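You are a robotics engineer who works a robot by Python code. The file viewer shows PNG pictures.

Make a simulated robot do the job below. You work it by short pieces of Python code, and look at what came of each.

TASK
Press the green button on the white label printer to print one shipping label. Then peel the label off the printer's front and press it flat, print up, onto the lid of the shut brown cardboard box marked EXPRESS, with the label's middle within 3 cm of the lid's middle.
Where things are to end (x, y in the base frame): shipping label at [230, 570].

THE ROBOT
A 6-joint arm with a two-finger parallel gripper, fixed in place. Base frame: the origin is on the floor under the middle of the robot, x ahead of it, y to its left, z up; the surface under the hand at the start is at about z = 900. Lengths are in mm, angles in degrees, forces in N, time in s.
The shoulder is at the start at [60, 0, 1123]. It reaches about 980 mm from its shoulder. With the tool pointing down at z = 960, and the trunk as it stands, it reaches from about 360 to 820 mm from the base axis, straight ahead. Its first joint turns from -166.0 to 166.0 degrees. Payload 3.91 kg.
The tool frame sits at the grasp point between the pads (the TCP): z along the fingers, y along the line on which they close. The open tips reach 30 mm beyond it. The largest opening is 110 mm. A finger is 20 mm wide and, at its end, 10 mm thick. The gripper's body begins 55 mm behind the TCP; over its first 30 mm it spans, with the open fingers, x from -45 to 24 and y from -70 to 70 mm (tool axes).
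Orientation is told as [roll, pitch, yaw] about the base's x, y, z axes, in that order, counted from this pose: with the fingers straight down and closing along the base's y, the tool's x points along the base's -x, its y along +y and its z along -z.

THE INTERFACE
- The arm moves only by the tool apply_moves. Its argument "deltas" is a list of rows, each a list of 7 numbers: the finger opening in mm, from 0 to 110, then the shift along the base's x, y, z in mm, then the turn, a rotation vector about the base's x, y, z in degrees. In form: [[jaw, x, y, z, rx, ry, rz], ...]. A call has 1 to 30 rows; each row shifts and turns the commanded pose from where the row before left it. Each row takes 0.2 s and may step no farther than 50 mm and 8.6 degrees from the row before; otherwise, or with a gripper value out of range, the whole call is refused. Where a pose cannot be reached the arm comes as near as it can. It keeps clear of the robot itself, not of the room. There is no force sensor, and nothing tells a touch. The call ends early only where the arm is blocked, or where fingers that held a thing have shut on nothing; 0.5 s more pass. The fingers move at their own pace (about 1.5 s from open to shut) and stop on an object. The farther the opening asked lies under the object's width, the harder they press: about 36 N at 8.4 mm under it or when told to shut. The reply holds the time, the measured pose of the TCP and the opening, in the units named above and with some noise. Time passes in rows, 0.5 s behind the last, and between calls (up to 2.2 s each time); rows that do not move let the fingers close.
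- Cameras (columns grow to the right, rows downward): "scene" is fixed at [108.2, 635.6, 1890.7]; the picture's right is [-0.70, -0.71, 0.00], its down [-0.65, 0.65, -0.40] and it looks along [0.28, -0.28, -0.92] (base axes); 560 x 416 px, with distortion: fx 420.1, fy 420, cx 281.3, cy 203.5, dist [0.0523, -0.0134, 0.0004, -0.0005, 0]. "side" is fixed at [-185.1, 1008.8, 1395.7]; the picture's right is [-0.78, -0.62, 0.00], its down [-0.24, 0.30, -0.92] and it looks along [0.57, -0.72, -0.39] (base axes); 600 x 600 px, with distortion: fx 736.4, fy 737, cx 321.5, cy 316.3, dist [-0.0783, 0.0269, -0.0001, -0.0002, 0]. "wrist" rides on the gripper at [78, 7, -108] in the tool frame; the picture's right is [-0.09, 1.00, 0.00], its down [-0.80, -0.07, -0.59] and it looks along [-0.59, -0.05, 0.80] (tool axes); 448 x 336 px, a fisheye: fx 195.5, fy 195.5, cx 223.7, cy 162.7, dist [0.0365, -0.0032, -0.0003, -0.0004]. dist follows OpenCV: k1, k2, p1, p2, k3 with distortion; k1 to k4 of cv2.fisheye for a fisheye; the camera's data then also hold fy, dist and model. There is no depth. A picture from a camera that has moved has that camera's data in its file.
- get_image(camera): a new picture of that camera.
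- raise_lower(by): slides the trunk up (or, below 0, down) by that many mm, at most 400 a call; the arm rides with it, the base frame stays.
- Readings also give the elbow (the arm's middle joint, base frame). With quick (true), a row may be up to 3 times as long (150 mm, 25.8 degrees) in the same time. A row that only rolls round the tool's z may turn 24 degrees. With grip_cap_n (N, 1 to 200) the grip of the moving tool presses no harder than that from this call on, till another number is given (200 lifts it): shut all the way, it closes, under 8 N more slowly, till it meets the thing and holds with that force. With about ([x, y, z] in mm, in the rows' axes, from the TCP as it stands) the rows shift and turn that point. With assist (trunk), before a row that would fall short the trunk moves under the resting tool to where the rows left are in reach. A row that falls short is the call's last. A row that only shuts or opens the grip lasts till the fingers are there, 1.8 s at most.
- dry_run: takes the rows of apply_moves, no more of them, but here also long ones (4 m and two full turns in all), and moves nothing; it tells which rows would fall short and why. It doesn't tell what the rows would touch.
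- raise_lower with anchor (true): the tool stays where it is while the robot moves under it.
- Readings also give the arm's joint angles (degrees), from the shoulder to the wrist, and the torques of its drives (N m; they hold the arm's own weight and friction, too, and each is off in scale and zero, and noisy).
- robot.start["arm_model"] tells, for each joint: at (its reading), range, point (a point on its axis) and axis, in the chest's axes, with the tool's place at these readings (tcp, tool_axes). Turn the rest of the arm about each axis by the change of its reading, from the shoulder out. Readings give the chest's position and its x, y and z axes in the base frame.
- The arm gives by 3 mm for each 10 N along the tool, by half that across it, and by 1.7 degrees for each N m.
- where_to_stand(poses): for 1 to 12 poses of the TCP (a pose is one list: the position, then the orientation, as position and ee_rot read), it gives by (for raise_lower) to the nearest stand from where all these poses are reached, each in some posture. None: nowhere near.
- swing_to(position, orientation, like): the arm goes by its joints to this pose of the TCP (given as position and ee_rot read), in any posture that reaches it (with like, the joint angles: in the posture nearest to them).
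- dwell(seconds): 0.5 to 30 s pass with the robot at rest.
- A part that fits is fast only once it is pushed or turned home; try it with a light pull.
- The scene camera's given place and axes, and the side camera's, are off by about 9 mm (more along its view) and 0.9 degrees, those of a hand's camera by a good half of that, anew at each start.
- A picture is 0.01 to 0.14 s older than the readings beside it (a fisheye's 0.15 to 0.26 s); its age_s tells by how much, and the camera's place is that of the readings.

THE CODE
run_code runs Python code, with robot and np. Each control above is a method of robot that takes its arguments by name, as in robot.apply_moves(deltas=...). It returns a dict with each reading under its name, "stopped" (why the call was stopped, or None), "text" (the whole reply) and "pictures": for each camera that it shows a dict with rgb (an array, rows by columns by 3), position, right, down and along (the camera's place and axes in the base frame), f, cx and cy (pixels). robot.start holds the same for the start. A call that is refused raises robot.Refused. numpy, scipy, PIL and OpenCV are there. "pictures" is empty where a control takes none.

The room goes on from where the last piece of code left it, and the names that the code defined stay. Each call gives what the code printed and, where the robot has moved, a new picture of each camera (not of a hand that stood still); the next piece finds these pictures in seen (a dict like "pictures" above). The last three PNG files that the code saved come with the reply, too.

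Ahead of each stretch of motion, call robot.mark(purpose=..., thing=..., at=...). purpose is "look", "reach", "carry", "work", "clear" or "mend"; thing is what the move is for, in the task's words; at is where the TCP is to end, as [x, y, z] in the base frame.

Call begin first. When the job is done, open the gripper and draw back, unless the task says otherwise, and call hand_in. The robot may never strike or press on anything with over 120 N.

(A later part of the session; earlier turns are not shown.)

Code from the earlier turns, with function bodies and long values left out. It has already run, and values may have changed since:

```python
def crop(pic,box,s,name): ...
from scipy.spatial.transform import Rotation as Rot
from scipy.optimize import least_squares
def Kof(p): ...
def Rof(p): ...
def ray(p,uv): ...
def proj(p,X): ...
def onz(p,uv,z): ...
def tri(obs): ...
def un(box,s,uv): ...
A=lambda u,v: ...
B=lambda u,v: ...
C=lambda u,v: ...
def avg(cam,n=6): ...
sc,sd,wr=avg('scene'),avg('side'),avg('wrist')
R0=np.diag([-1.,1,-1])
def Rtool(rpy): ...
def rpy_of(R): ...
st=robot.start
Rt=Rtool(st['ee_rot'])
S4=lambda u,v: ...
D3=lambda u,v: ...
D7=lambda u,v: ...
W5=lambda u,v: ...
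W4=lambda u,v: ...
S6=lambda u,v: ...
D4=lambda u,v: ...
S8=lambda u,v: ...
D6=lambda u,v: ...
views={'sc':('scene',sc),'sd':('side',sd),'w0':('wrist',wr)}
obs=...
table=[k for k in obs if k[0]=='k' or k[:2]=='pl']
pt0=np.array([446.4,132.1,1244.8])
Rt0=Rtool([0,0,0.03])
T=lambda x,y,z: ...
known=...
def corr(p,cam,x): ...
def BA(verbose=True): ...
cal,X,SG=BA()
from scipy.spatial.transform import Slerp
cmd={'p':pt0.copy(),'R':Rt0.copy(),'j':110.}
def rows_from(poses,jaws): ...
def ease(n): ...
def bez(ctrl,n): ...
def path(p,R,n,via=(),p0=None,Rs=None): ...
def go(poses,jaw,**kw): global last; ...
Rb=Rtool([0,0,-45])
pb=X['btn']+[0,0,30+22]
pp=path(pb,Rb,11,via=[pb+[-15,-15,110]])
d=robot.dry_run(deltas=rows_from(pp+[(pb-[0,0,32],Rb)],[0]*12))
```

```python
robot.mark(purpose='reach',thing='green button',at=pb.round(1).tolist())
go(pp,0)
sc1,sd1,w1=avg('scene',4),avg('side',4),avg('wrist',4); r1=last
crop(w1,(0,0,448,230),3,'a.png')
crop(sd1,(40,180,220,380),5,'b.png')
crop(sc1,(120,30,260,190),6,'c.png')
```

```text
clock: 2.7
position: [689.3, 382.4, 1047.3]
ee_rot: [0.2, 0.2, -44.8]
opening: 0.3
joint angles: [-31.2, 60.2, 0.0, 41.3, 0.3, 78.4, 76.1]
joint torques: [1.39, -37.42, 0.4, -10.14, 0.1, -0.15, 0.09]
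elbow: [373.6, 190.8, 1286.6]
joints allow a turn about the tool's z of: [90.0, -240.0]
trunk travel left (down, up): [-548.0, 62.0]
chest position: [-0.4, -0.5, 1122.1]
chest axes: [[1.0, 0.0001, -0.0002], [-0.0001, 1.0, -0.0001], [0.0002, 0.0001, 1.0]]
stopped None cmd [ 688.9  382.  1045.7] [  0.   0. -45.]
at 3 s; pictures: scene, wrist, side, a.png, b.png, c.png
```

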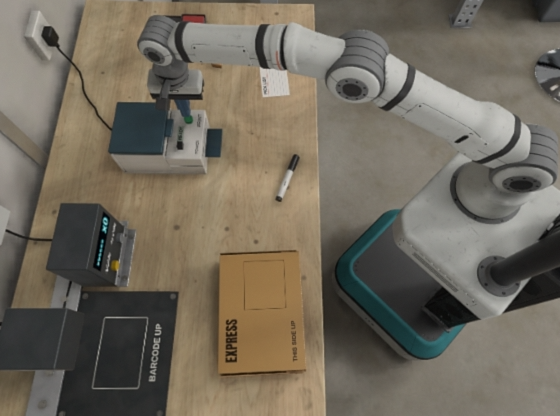

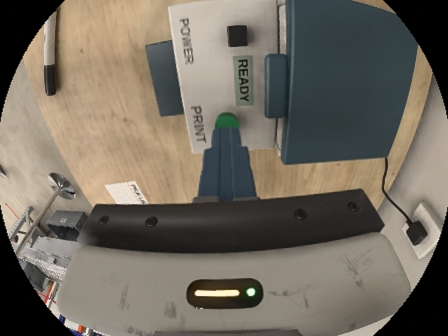

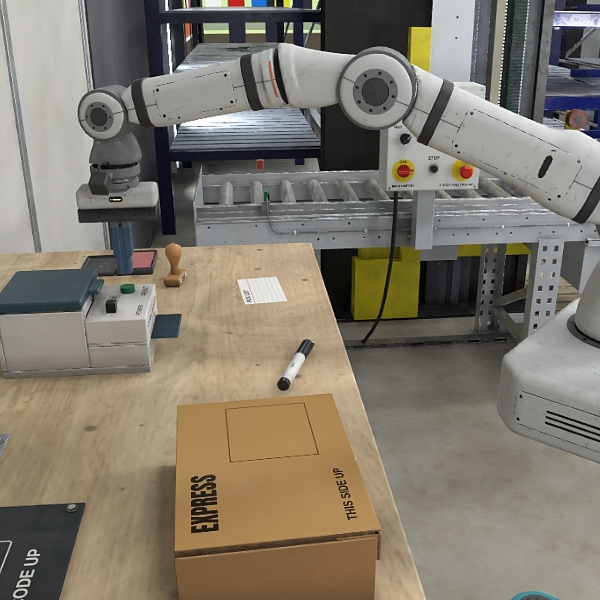

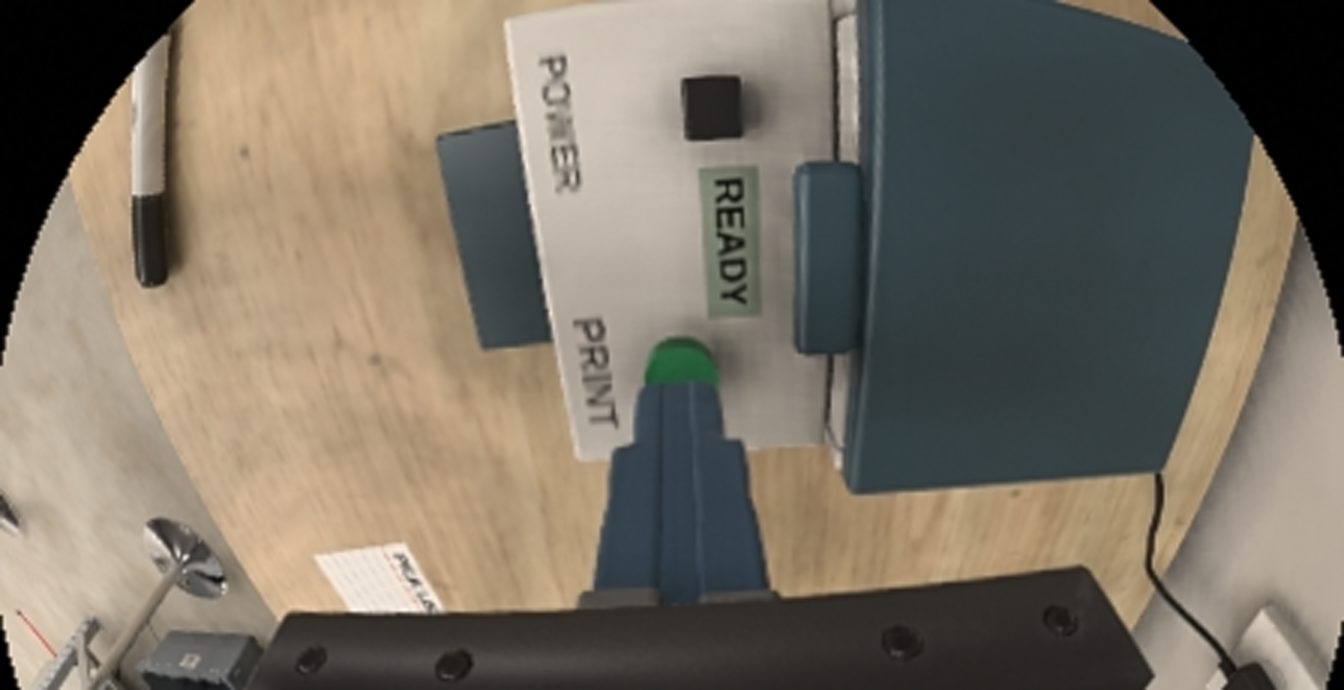

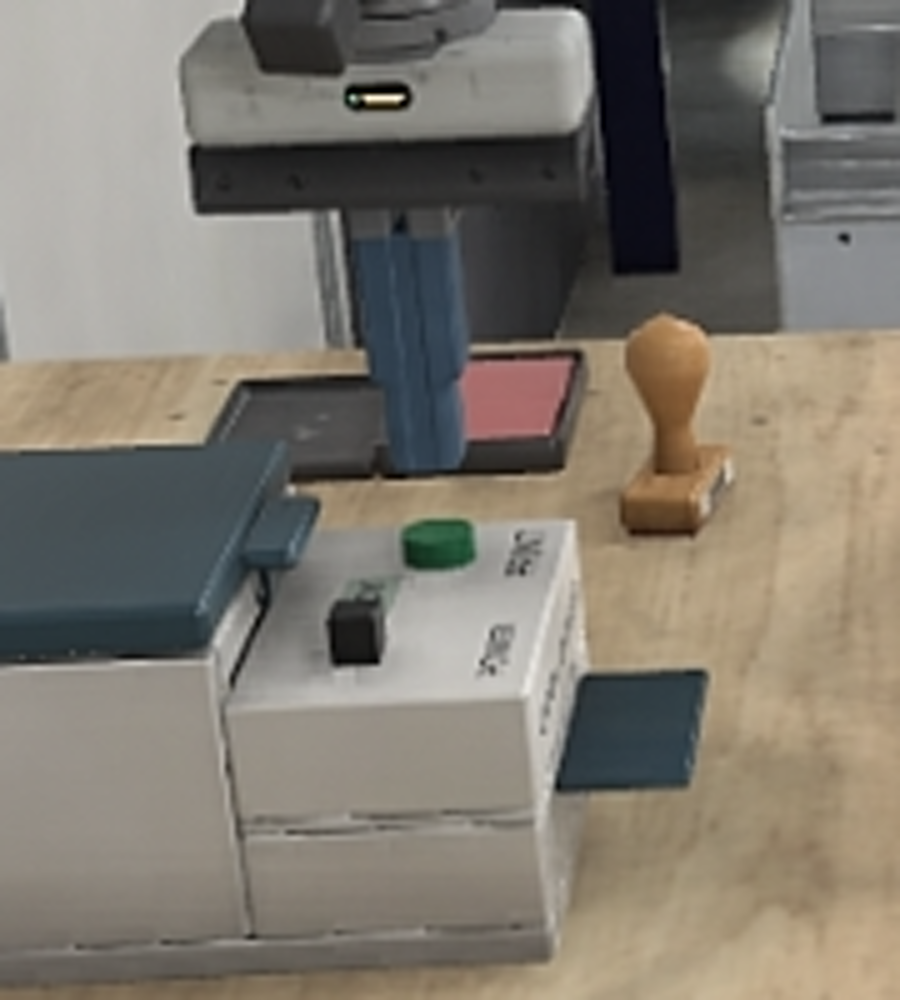

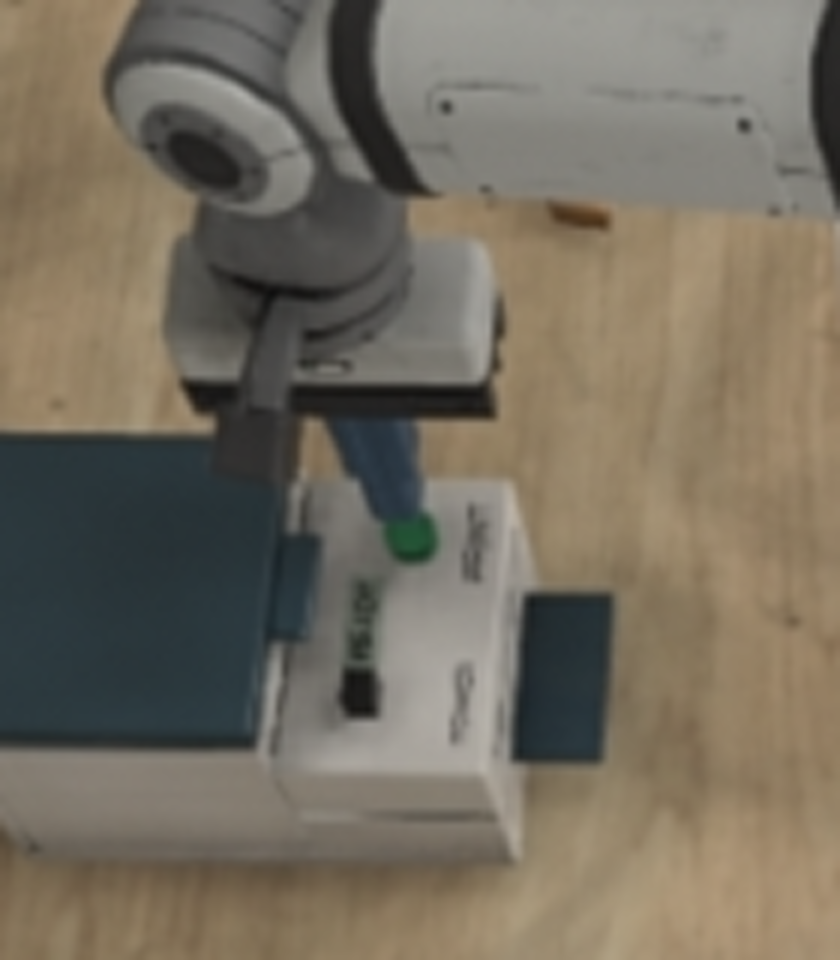

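```python
W3=lambda u,v:un((0,0),3,(u,v))
views['w1']=('wrist',w1)
for k,uv in dict(shelf_l=(437,137),shelf_r=(482,350),top_fl=(505,20),top_fr=(580,461),k5=(244,152),k4=(375,359),pl3=(313,556),pl4=(404,543),pow=(711,106),btn=(681,372),lid_fr=(856,492),lid_br=(1161,471)).items(): obs[k]['w1']=W3(*uv)
T1=lambda x,y,z:np.array(r1['position'])+Rtool(r1['ee_rot'])@np.array([x,y,z])
known+= [('w1',T1(10,0,30),W3(677,382),1),('sd',T1(10,0,30),un((40,180),5,(424,473)),.7),('sc',T1(10,0,30),un((120,30),6,(397,521)),.8)]
cal,X,SG=BA()
for k in ['btn','top_fl','top_fr','shelf_l','shelf_r','shelf_l0','base_fl']: print(k,X[k],SG[k])
print(np.mean([X['box%d'%i] for i in (1,2,3,4)],0))
```

```text
sc rms 0.2 []
sd rms 0.13 []
w0 rms 0.17 []
w1 rms 0.24 []
w0 [-0.2 -1.6];w0 [-0.4 -0. ];w0 [ 2.  -1.5];w0 [ 2.2 -0.6];sd [-0.2 -0.5];sd [-0.4  0.2];sd [ 0.5 -0.3];sd [0.3 0. ];sc [-1.1  0.6];sc [-0.5  0.5];sc [-0.6  0.1];sc [ 0.6 -0.2];w1 [-0.8  0. ];sd [ 1.  -0.8];sc [0.4 0. ];
 [-1.4, 2.13, 9.36, 1.08, -0.13, 0.18, 1.67, 6.16, -4.75, 0.42, 0.12, -0.09, -2.88, -2.06, 7.0, 0.34, -0.34, 0.09, 898.66]
btn [689.2 384.3 994. ] [0.9 0.8 1.3]
top_fl [589.7 431.6 982.2] [0.7 0.7 1. ]
top_fr [688.1 333.4 982.6] [0.9 0.9 1.3]
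shelf_l [581.1 383.6 940.9] [0.7 0.8 1.1]
shelf_r [639.3 325.3 941. ] [0.8 0.9 1.2]
shelf_l0 [608.2 410.3 942. ] [1.2 1.  1.3]
base_fl [590.7 431.4 900.2] [1.2 1.1 1.4]
[232.  572.5 976.6]
at 3 s; pictures: none, as the robot has not moved
```

```python
pr=np.array([689.0,383.8,1015.0])
robot.mark(purpose='work',thing='green button',at=pr.tolist())
go([(pr+[0,0,z],Rb) for z in (20,10,4,0)],0)
wp=robot.get_image(camera='wrist')['pictures']['wrist']; sp=robot.get_image(camera='side')['pictures']['side']
pu=pr+[-4,-4,40]
robot.mark(purpose='clear',thing='green button',at=pu.tolist())
go([(pr+[0,0,10],Rb),(pr+[-1,-1,27],Rb),(pu,Rb)],0)
crop(wp,(0,0,448,230),3,'a.png')
crop(sp,(40,200,260,380),5,'b.png')
```

```text
clock: 3.8
position: [689.6, 385.0, 1020.7]
ee_rot: [0.6, 0.2, -44.9]
opening: 0.3
joint angles: [-31.3, 61.3, 0.0, 43.3, 0.4, 74.9, 76.0]
joint torques: [3.33, -28.6, 0.42, -5.88, -0.38, 0.63, 0.1]
elbow: [374.8, 191.5, 1283.2]
joints allow a turn about the tool's z of: [90.0, -240.0]
trunk travel left (down, up): [-548.0, 62.0]
chest position: [0.4, 0.3, 1122.7]
chest axes: [[1.0, 0.0001, 0.0006], [-0.0001, 1.0, 0.0], [-0.0006, 0.0, 1.0]]
stopped None cmd [ 689.   383.8 1015. ] [  0.   0. -45.]
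clock: 4.8
position: [686.0, 380.8, 1054.9]
ee_rot: [0.2, 0.2, -44.8]
opening: 0.3
joint angles: [-31.2, 58.7, 0.0, 42.9, 0.3, 78.2, 76.0]
joint torques: [0.63, -36.55, 0.45, -11.1, 0.05, 0.08, 0.2]
elbow: [369.7, 184.4, 1296.9]
joints allow a turn about the tool's z of: [90.0, -240.0]
trunk travel left (down, up): [-548.0, 62.0]
chest position: [0.3, 0.2, 1122.3]
chest axes: [[1.0, 0.0001, -0.0004], [-0.0001, 1.0, -0.0003], [0.0004, 0.0003, 1.0]]
stopped None cmd [ 685.   379.8 1055. ] [  0.   0. -45.]
at 5 s; pictures: scene, wrist, side, a.png, b.png
```

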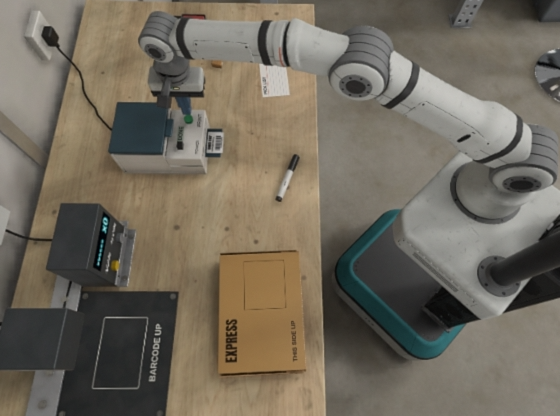

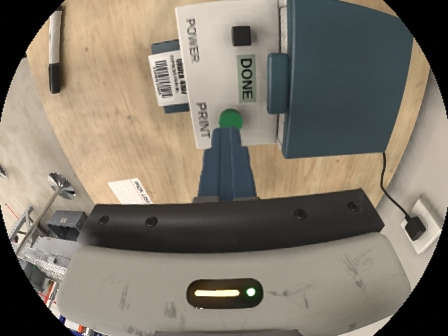

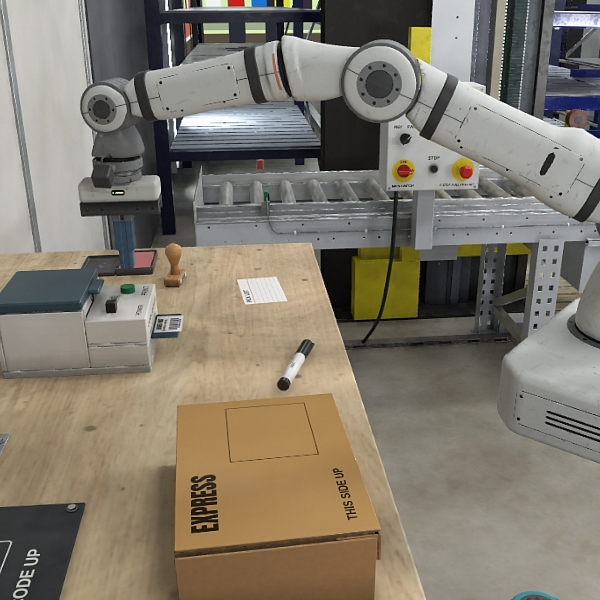

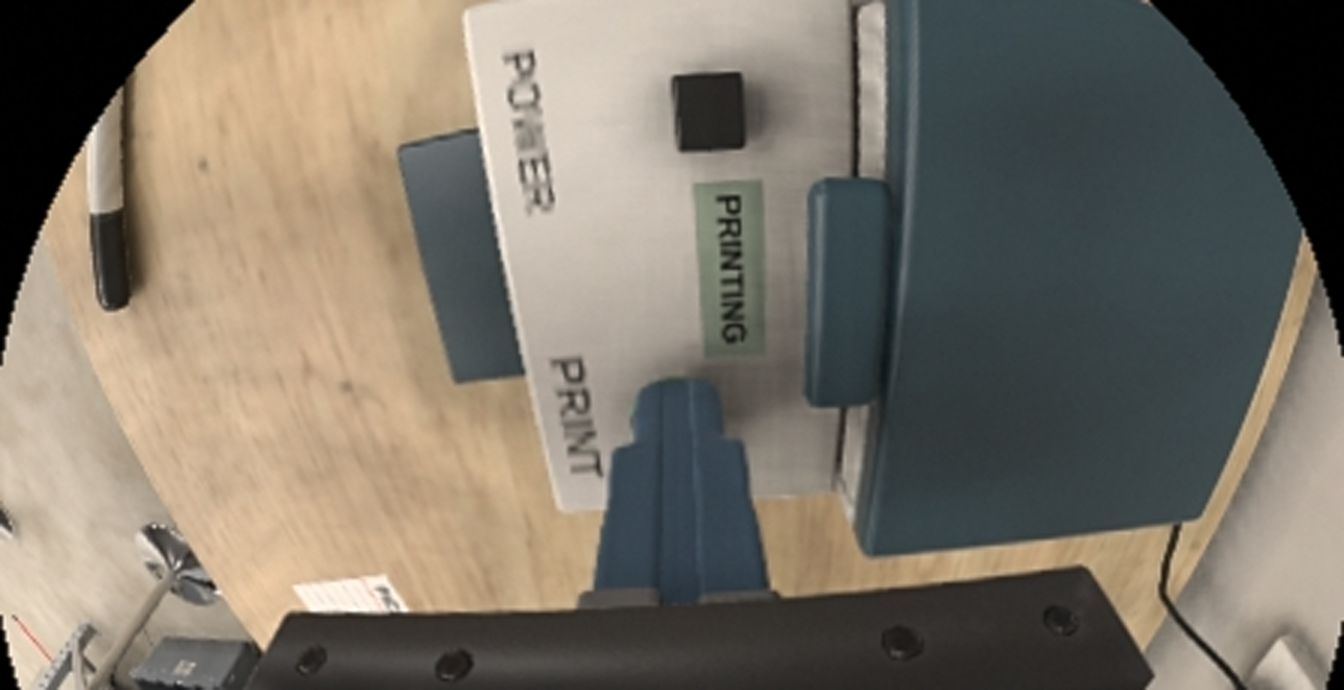

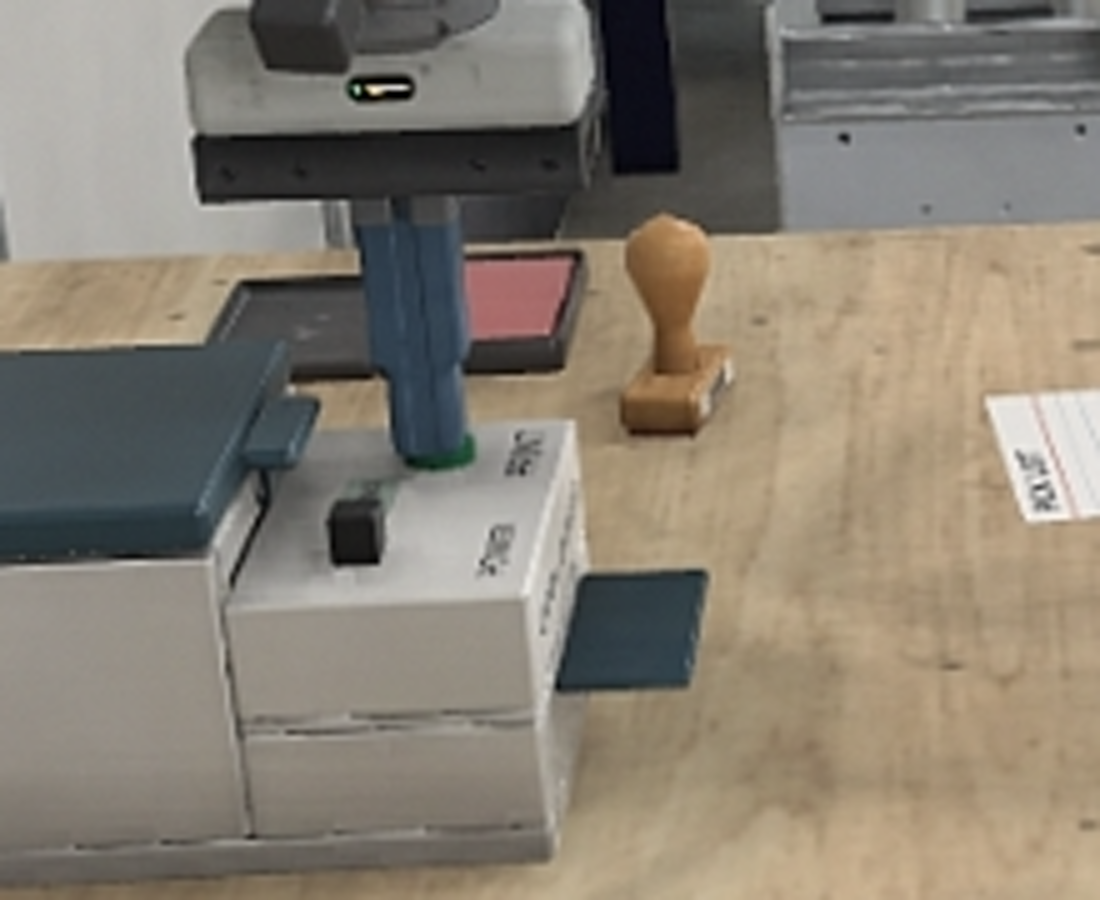

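```python
sc2,sd2,w2=avg('scene',8),avg('side',8),avg('wrist',8); r2=last
crop(w2,(135,30,205,125),11,'a.png')
crop(sd2,(135,300,200,350),16,'b.png')
crop(sc2,(195,120,240,168),20,'c.png')
```

```text
at 5 s; pictures: a.png, b.png, c.png
```

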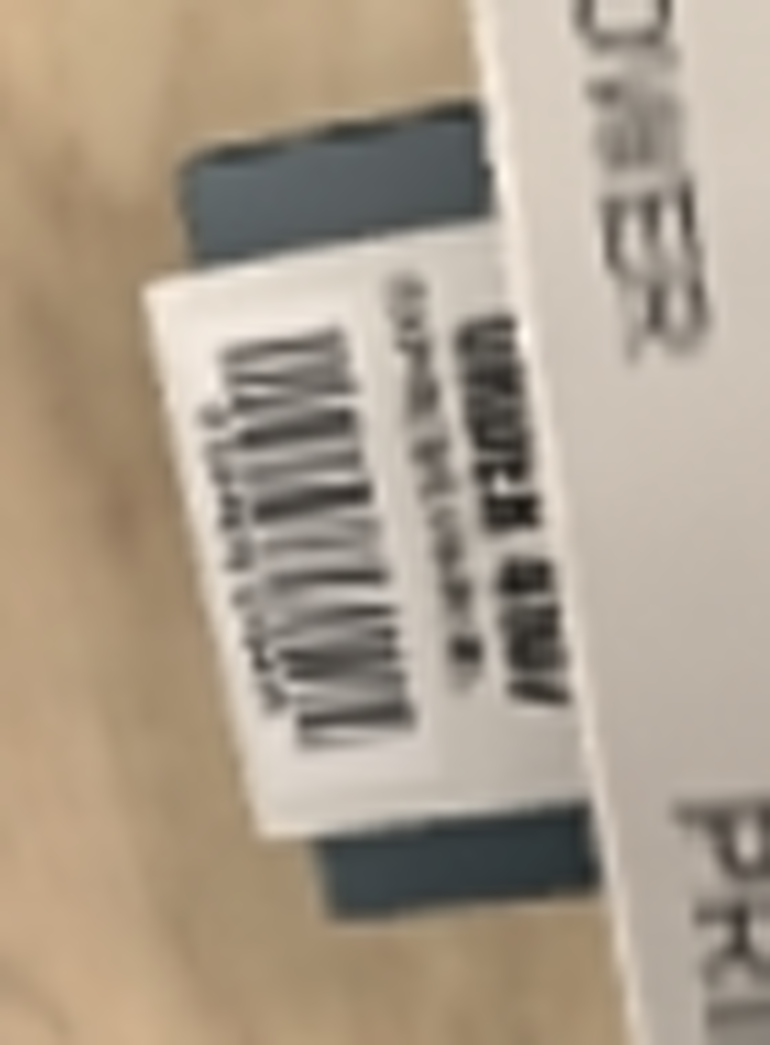

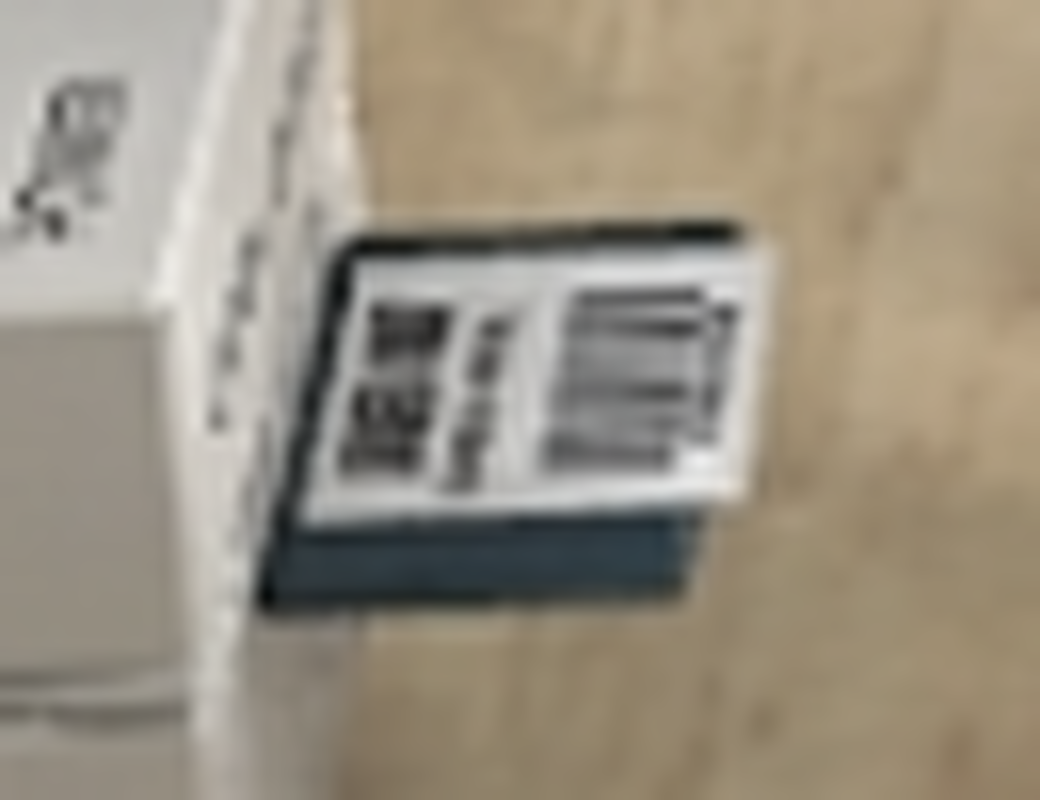

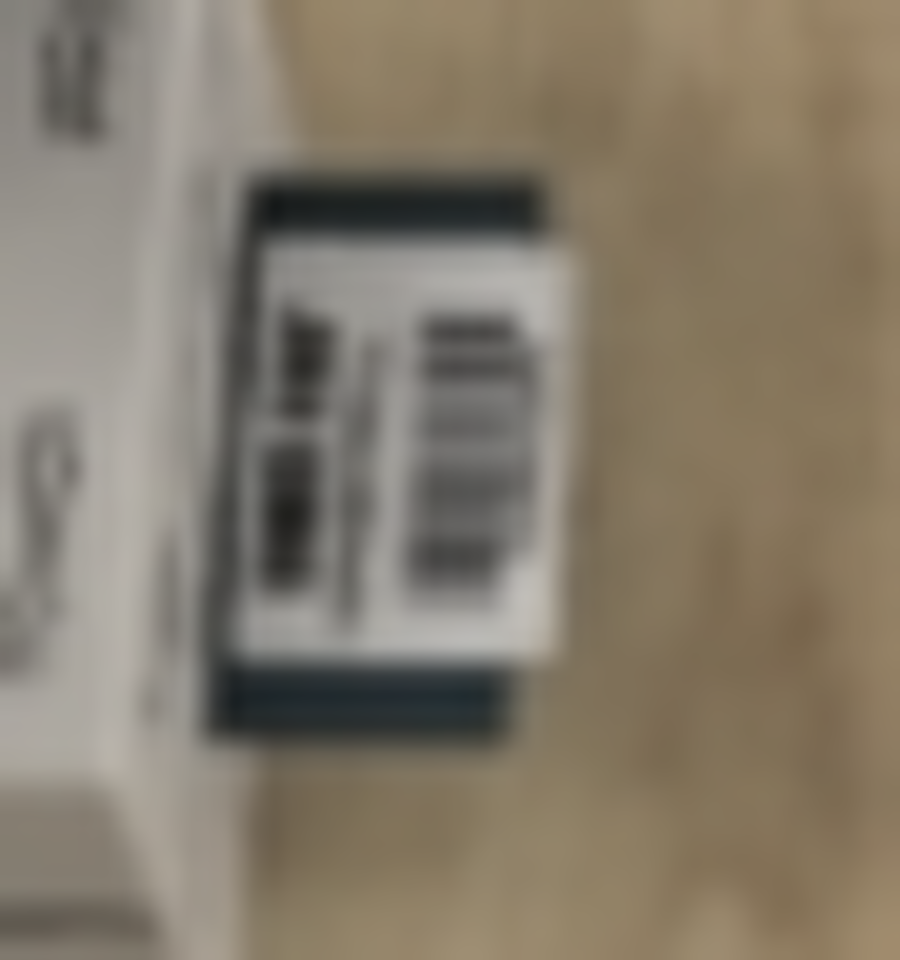

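```python
Wa=lambda u,v:un((135,30),11,(u,v)); Db=lambda u,v:un((135,300),16,(u,v)); Sc=lambda u,v:un((195,120),20,(u,v))
views['w2']=('wrist',w2)
obs['L_fl']=dict(w2=Wa(140,285),sd=Db(746,497),sc=Sc(556,662))
obs['L_fr']=dict(w2=Wa(258,841),sd=Db(778,243),sc=Sc(584,241))
obs['L_bl']=dict(sd=Db(296,528),sc=Sc(230,661))
obs['L_br']=dict(sd=Db(358,259),sc=Sc(262,240))
obs['shelf_l'].update(w2=Wa(176,160),sd=Db(686,590),sc=Sc(510,742)); obs['shelf_r'].update(w2=Wa(328,922),sd=Db(742,220),sc=Sc(546,175))
cal,X,SG=BA()
fw=np.array([1,1,0])/2**.5; lf=np.array([-1,1,0])/2**.5
F=np.array([fw,lf,[0,0,1]])
for k in ['L_fl','L_fr','L_bl','L_br','top_fl','top_fr','shelf_l','shelf_r','shelf_l0','base_fl','btn','pow','lid_fl']: print(k,X[k],F@X[k],SG[k])
```

```text
sc rms 0.2 []
sd rms 0.12 []
w0 rms 0.18 []
w1 rms 0.24 []
w2 rms 0.11 []
w0 [-0.3 -1.6];w0 [-0.4 -0. ];w0 [ 2.  -1.5];w0 [ 2.2 -0.6];sd [-0.2 -0.5];sd [-0.4  0.2];sd [ 0.5 -0.4];sd [0.3 0. ];sc [-1.1  0.7];sc [-0.4  0.6];sc [-0.6  0.1];sc [ 0.6 -0.1];w1 [-0.8  0. ];sd [ 1.  -0.8];sc [0.4 0. ];
 [-1.46, 1.93, 9.28, 1.09, -0.14, 0.18, 1.57, 6.22, -4.83, 0.42, 0.12, -0.09, -2.85, -2.04, 6.92, 0.33, -0.33, 0.09, 898.62]
L_fl [585.6 372.  944. ] [ 677.2 -151.1  944. ] [0.8 0.8 1.1]
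L_fr [628.3 329.7 944.2] [ 677.4 -211.2  944.2] [0.8 0.9 1.2]
L_bl [613.2 402.1 944.2] [ 718.  -149.3  944.2] [1.5 1.2 1.5]
L_br [656.5 358.8 944.8] [ 717.9 -210.5  944.8] [1.6 1.3 1.5]
top_fl [589.7 431.6 982.2] [ 722.2 -111.8  982.2] [0.7 0.7 1. ]
top_fr [688.1 333.4 982.5] [ 722.3 -250.8  982.5] [0.9 0.9 1.3]
shelf_l [581.1 383.7 940.6] [ 682.2 -139.6  940.6] [0.7 0.7 1.1]
shelf_r [639.4 325.4 942.2] [ 682.2 -222.1  942.2] [0.7 0.8 1.2]
shelf_l0 [608.2 410.2 941.9] [ 720.2 -140.   941.9] [1.2 1.  1.3]
base_fl [590.7 431.4 900.1] [ 722.7 -112.6  900.1] [1.2 1.1 1.4]
btn [689.2 384.3 993.9] [ 759.1 -215.6  993.9] [0.9 0.8 1.3]
pow [646.3 445.5 998.5] [ 772.  -142.   998.5] [0.7 0.7 1.1]
lid_fl [ 649.   492.1 1012.4] [ 806.8 -111.  1012.4] [1.6 1.1 1.4]
at 5 s; pictures: none, as the robot has not moved
```

```python
Rg=Rtool([0,0,45]); pg=F.T@np.array([697.0,-181.0,942.2+30])
pre=pg+[0,0,14]-[0.5,0.5,0]
n=14; yaw=np.r_[-45+90*ease(13),45]; s=np.r_[ease(11),1,1,1]
z0=cmd['p'][2]; zs=z0+(pre[2]-z0)*np.array([0,0,0,.01,.03,.07,.13,.21,.31,.44,.60,.77,.92,1])
poses=[]
for i in range(n):
    p=cmd['p']+(pre-cmd['p'])*s[i]; p[2]=zs[i]; poses.append((p,Rtool([0,0,yaw[i]])))
for p,R in poses:
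    c=np.array([F@(p+R@np.array([a,b,30])) for a in(-10,10) for b in (-51,51)]); print(c[:,0].max().round(1),c[0,2].round(1),end=' | ')
print(np.abs(np.array(rows_from(poses,[72]*n))).max(0))
d=robot.dry_run(deltas=rows_from(poses,[72]*n)); print(d['text'])
ok=all((lambda c:c[0,2]>1003 or (c[:,0].max()<740 and c[0,2]>993) or c[:,0].max()<716 or (c[:,0].max()<720 and c[0,2]>982))(np.array([F@(p+R@np.array([a,b,30])) for a in(-10,10) for b in (-47,47)])) for p,R in poses)
print(ok)
if ok and 'every row' in d['text']:
    robot.mark(purpose='reach',thing='shipping label',at=pg.round(1).tolist())
    go(poses,72); r3=last
    sc3,sd3,w3=avg('scene',4),avg('side',6),avg('wrist',6)
    crop(w3,(130,60,320,200),6,'a.png'); crop(sd3,(125,270,215,360),11,'b.png')
```

```text
802.4 1025.0 | 798.1 1025.0 | 791.7 1025.0 | 784.3 1024.3 | 775.9 1022.9 | 766.6 1020.2 | 756.4 1016.1 | 745.3 1010.6 | 733.5 1003.7 | 722.6 994.7 | 714.0 983.7 | 708.6 972.0 | 706.3 961.7 | 706.3 956.2 | [72.   7.   1.7 11.7  0.   0.   8. ]
every row is in reach
True
clock: 8.0
position: [621.0, 365.4, 986.9]
ee_rot: [0.0, -0.1, 45.1]
opening: 72.3
joint angles: [-33.1, 50.4, 0.0, 70.4, 0.0, 59.2, -11.9]
joint torques: [0.55, -34.26, 0.41, -9.31, -0.01, -0.11, 0.21]
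elbow: [340.1, 180.6, 1347.4]
joints allow a turn about the tool's z of: [180.0, -160.0]
trunk travel left (down, up): [-548.0, 62.0]
chest position: [0.1, -0.0, 1122.3]
chest axes: [[1.0, 0.0001, -0.0002], [-0.0001, 1.0, -0.0001], [0.0002, 0.0001, 1.0]]
stopped None cmd [620.3 364.4 986.2] [ 0.  0. 45.]
at 8 s; pictures: scene, wrist, side, a.png, b.png
```

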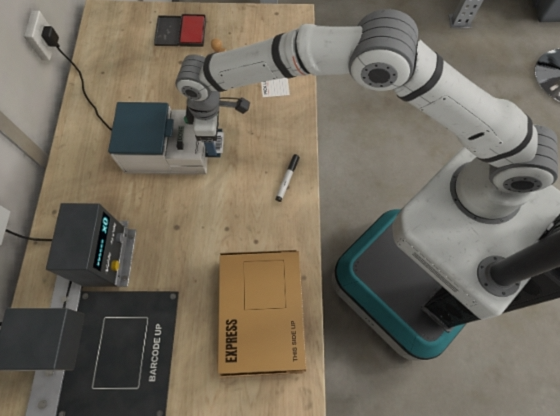

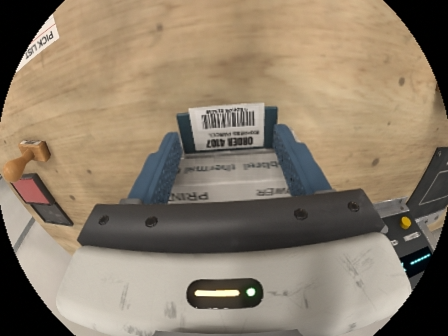

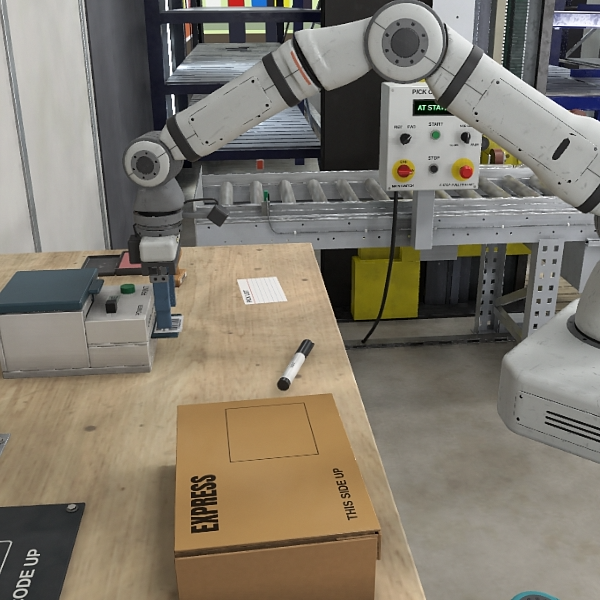

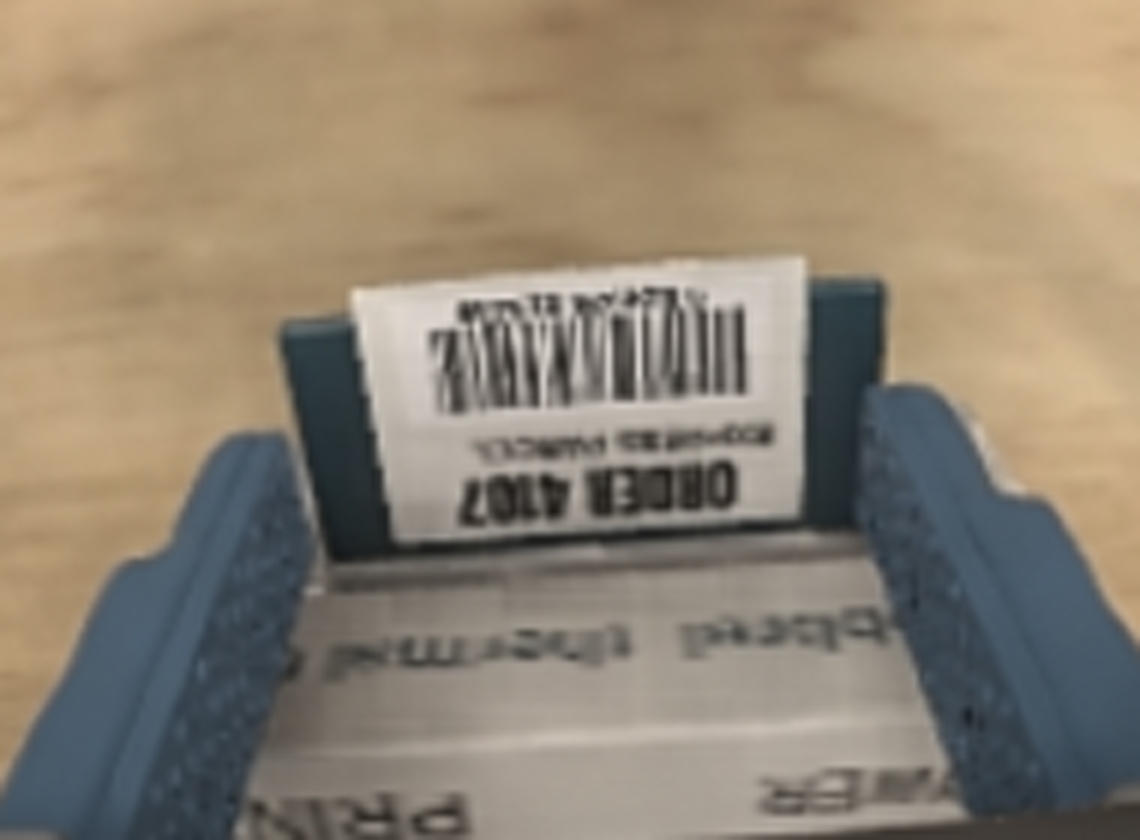

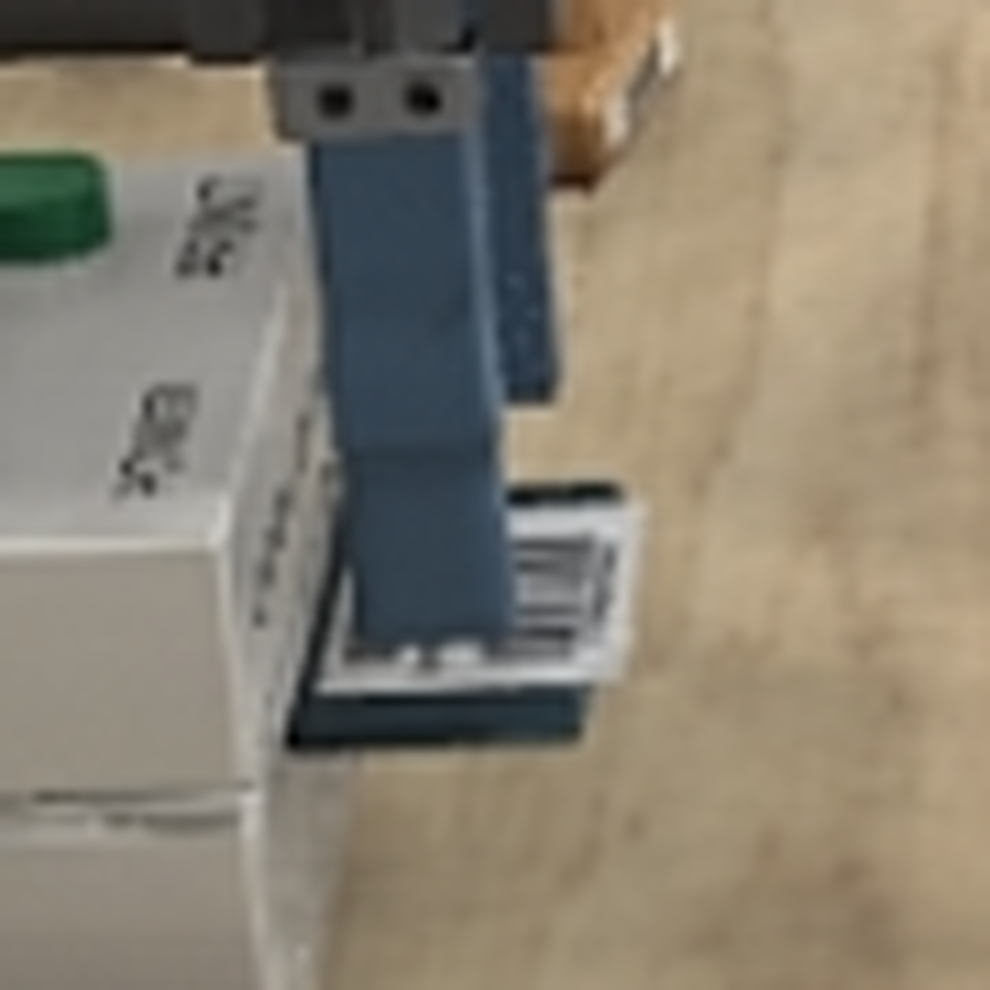

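```python
Wc=lambda u,v:un((130,60),6,(u,v)); Dc=lambda u,v:un((125,270),11,(u,v))
views['w3']=('wrist',w3)
for k,uv in dict(L_fr=(351,290),L_fl=(807,256),L_br=(394,543),L_bl=(802,516),shelf_r=(279,324),shelf_l=(886,279)).items(): obs[k]['w3']=Wc(*uv)
T3=lambda x,y,z:np.array(r3['position'])+Rtool(r3['ee_rot'])@np.array([x,y,z])
known+=[('w3',T3(10,36.1,30),Wc(868,387),1),('w3',T3(10,-36.1,30),Wc(285,433),1),('w3',T3(-10,36.1,30),Wc(858,520),1),('w3',T3(-10,-36.1,30),Wc(318,552),1),('sd',T3(10,-36.1,30),Dc(556,402),.5)]
cal,X,SG=BA()
for k in ['L_fl','L_fr','L_bl','L_br','shelf_l','shelf_r','shelf_l0','btn']: print(k,F@X[k],SG[k])
c3=corr(w3,'wrist',cal)
print('tips',[F@onz(c3,Wc(*uv),r3['position'][2]-30) for uv in [(868,387),(285,433),(858,520),(318,552)]], F@np.array(r3['position']))
print(np.mean([X['box%d'%i] for i in (1,2,3,4)],0))
```

```text
sc rms 0.2 []
sd rms 0.16 []
w0 rms 0.18 []
w1 rms 0.34 [('lid_fr', array([-1.2, -0.1]))]
w2 rms 0.16 []
w3 rms 0.48 []
w0 [ 1.3 -2.5];w0 [ 1.1 -0.7];w0 [ 3.2 -2.7];w0 [ 3.3 -1.6];sd [-0.6 -0.3];sd [-0.9  0.4];sd [-0.1 -0.4];sd [-0.2  0.1];sc [-1.7  0.9];sc [-1.   0.8];sc [-1.1  0.3];sc [0.1 0. ];w1 [ 0.6 -1.1];sd [-0.2 -1.6];sc [-0.5 -0.1];w3 [ 0.8 -0.2];w3 [ 3.5 -0.9];w3 [ 1.1 -0.1];w3 [2.9 0.8];sd [-0.1 -0.7];
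 [-2.36, 1.23, 9.5, 1.12, -0.3, 0.25, 1.78, 5.4, -4.54, 0.46, 0.03, 0.15, -3.54, -0.52, 7.64, 0.02, -0.2, 0.23, 897.6]
L_fl [ 675.  -151.   943.1] [0.5 0.5 0.8]
L_fr [ 675.2 -211.4  942.9] [0.5 0.5 0.9]
L_bl [ 716.  -150.5  942.2] [0.5 0.5 0.8]
L_br [ 715.7 -211.7  942.7] [0.7 0.5 1. ]
shelf_l [ 680.1 -139.7  939.6] [0.4 0.5 0.7]
shelf_r [ 680.  -222.9  940.4] [0.4 0.4 0.9]
shelf_l0 [ 718.3 -140.7  940.4] [1.1 0.8 1.1]
btn [ 757.8 -217.1  991.9] [0.7 0.6 1.1]
tips [array([ 687.6, -145.2,  956.9]), array([ 688.1, -219.8,  956.9]), array([ 707.5, -145.6,  956.9]), array([ 706.6, -219.1,  956.9])] [ 697.5 -180.7  986.9]
[230.9 570.9 976.4]
at 8 s; pictures: none, as the robot has not moved
```

```python
pg=F.T@np.array([695.6,-181.0,969.6])
robot.mark(purpose='reach',thing='shipping label',at=pg.round(1).tolist())
go([(pg+[0,0,z],Rg) for z in (9,3.5,0)],72); r4=last
sd4,w4=avg('side',6),avg('wrist',6)
crop(w4,(130,60,320,200),6,'a.png'); crop(sd4,(125,270,215,360),11,'b.png')
```

```text
clock: 8.8
position: [622.6, 364.6, 973.9]
ee_rot: [0.0, -0.2, 44.9]
opening: 72.3
joint angles: [-33.0, 51.3, 0.0, 70.7, 0.0, 57.8, -12.0]
joint torques: [1.54, -27.11, 0.43, -6.92, 0.03, -0.05, 0.08]
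elbow: [343.5, 183.9, 1341.8]
joints allow a turn about the tool's z of: [180.0, -160.0]
trunk travel left (down, up): [-548.0, 62.0]
chest position: [-1.1, -0.6, 1123.0]
chest axes: [[1.0, 0.0001, 0.0003], [-0.0001, 1.0, 0.0002], [-0.0003, -0.0002, 1.0]]
stopped None cmd [619.8 363.9 969.6] [ 0.  0. 45.]
at 9 s; pictures: scene, wrist, side, a.png, b.png
```

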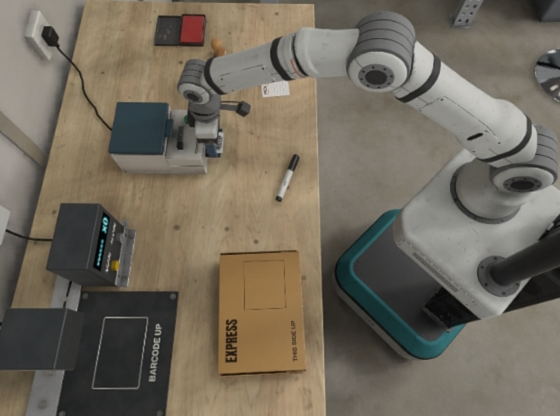

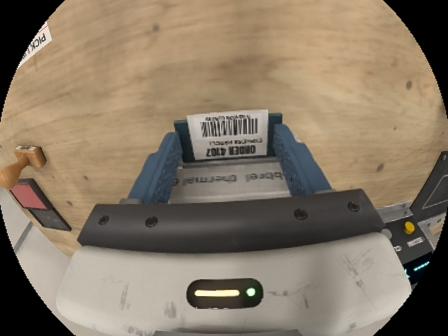

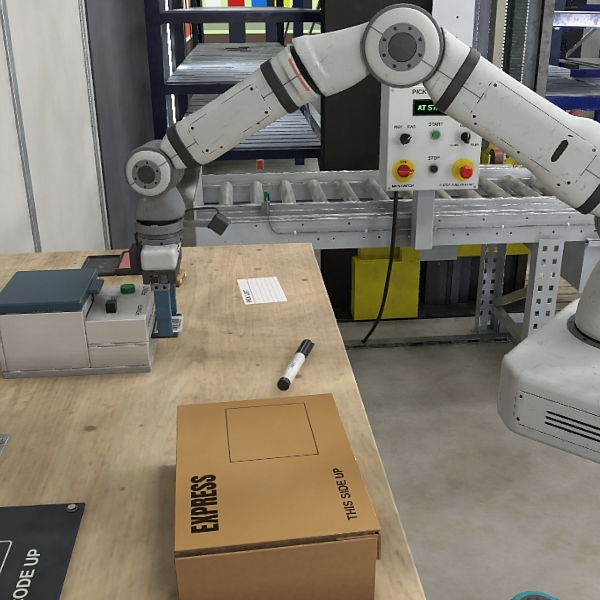

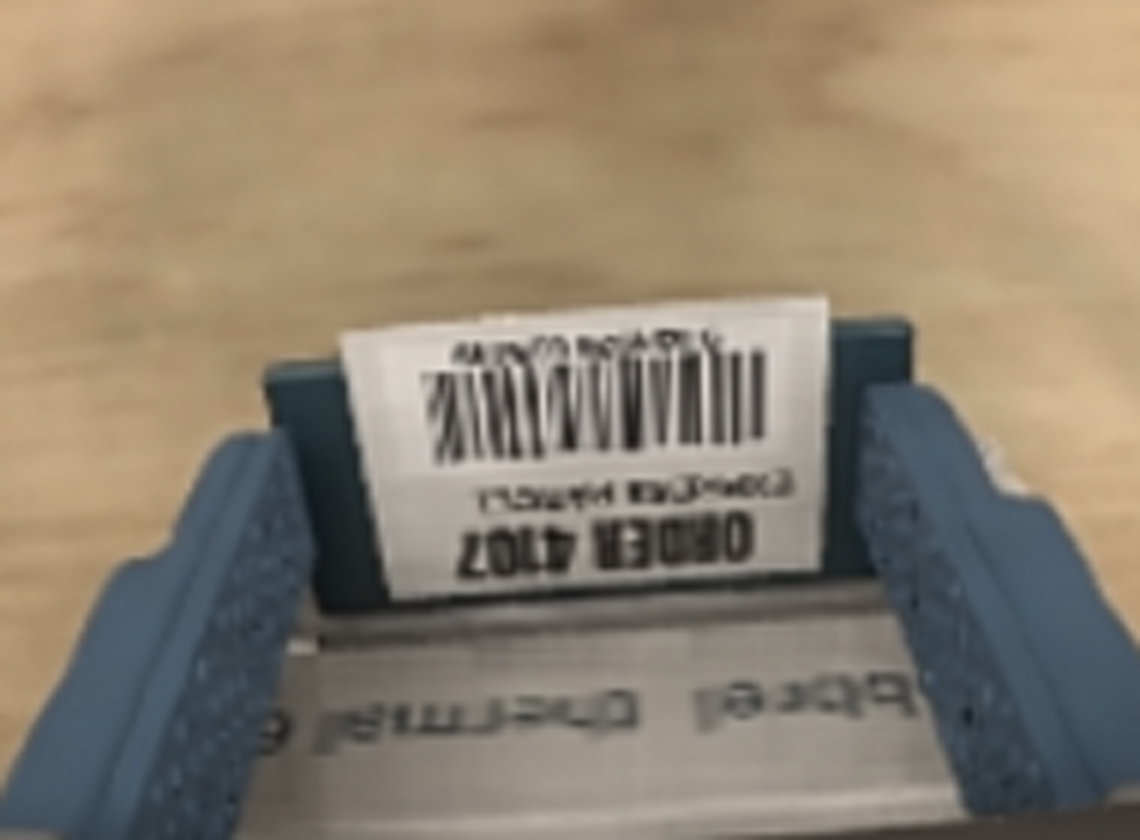

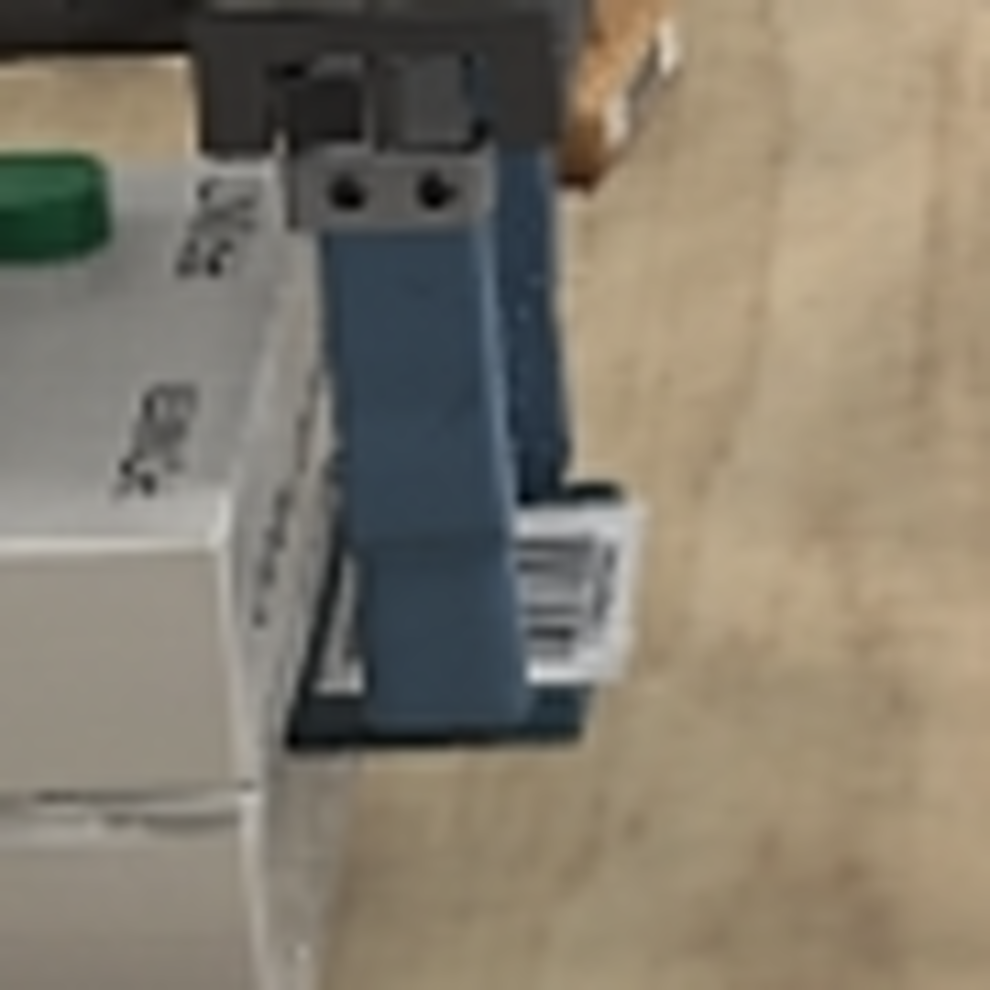

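```python
pg2=pg+[0.6,0.6,2.7]
robot.mark(purpose='reach',thing='shipping label',at=pg2.round(1).tolist())
go([(pg2,Rg),(pg2,Rg)],[72,0],grip_cap_n=7); r5=last
sd5,w5=avg('side',6),avg('wrist',6)
crop(w5,(130,60,320,200),6,'a.png'); crop(sd5,(125,270,215,360),11,'b.png')
```

```text
clock: 10.3
position: [622.8, 364.6, 973.9]
ee_rot: [0.0, -0.1, 44.9]
opening: 59.7
joint angles: [-33.0, 51.3, 0.0, 70.6, 0.0, 58.0, -12.0]
joint torques: [0.8, -31.15, 0.43, -8.5, 0.0, -0.09, 0.16]
elbow: [343.5, 183.9, 1341.8]
joints allow a turn about the tool's z of: [180.0, -160.0]
trunk travel left (down, up): [-548.0, 62.0]
chest position: [-0.9, -0.5, 1122.8]
chest axes: [[1.0, 0.0001, 0.0], [-0.0001, 1.0, 0.0001], [0.0, -0.0001, 1.0]]
stopped None cmd [620.4 364.5 972.3] [ 0.  0. 45.]
at 10 s; pictures: scene, wrist, side, a.png, b.png
```

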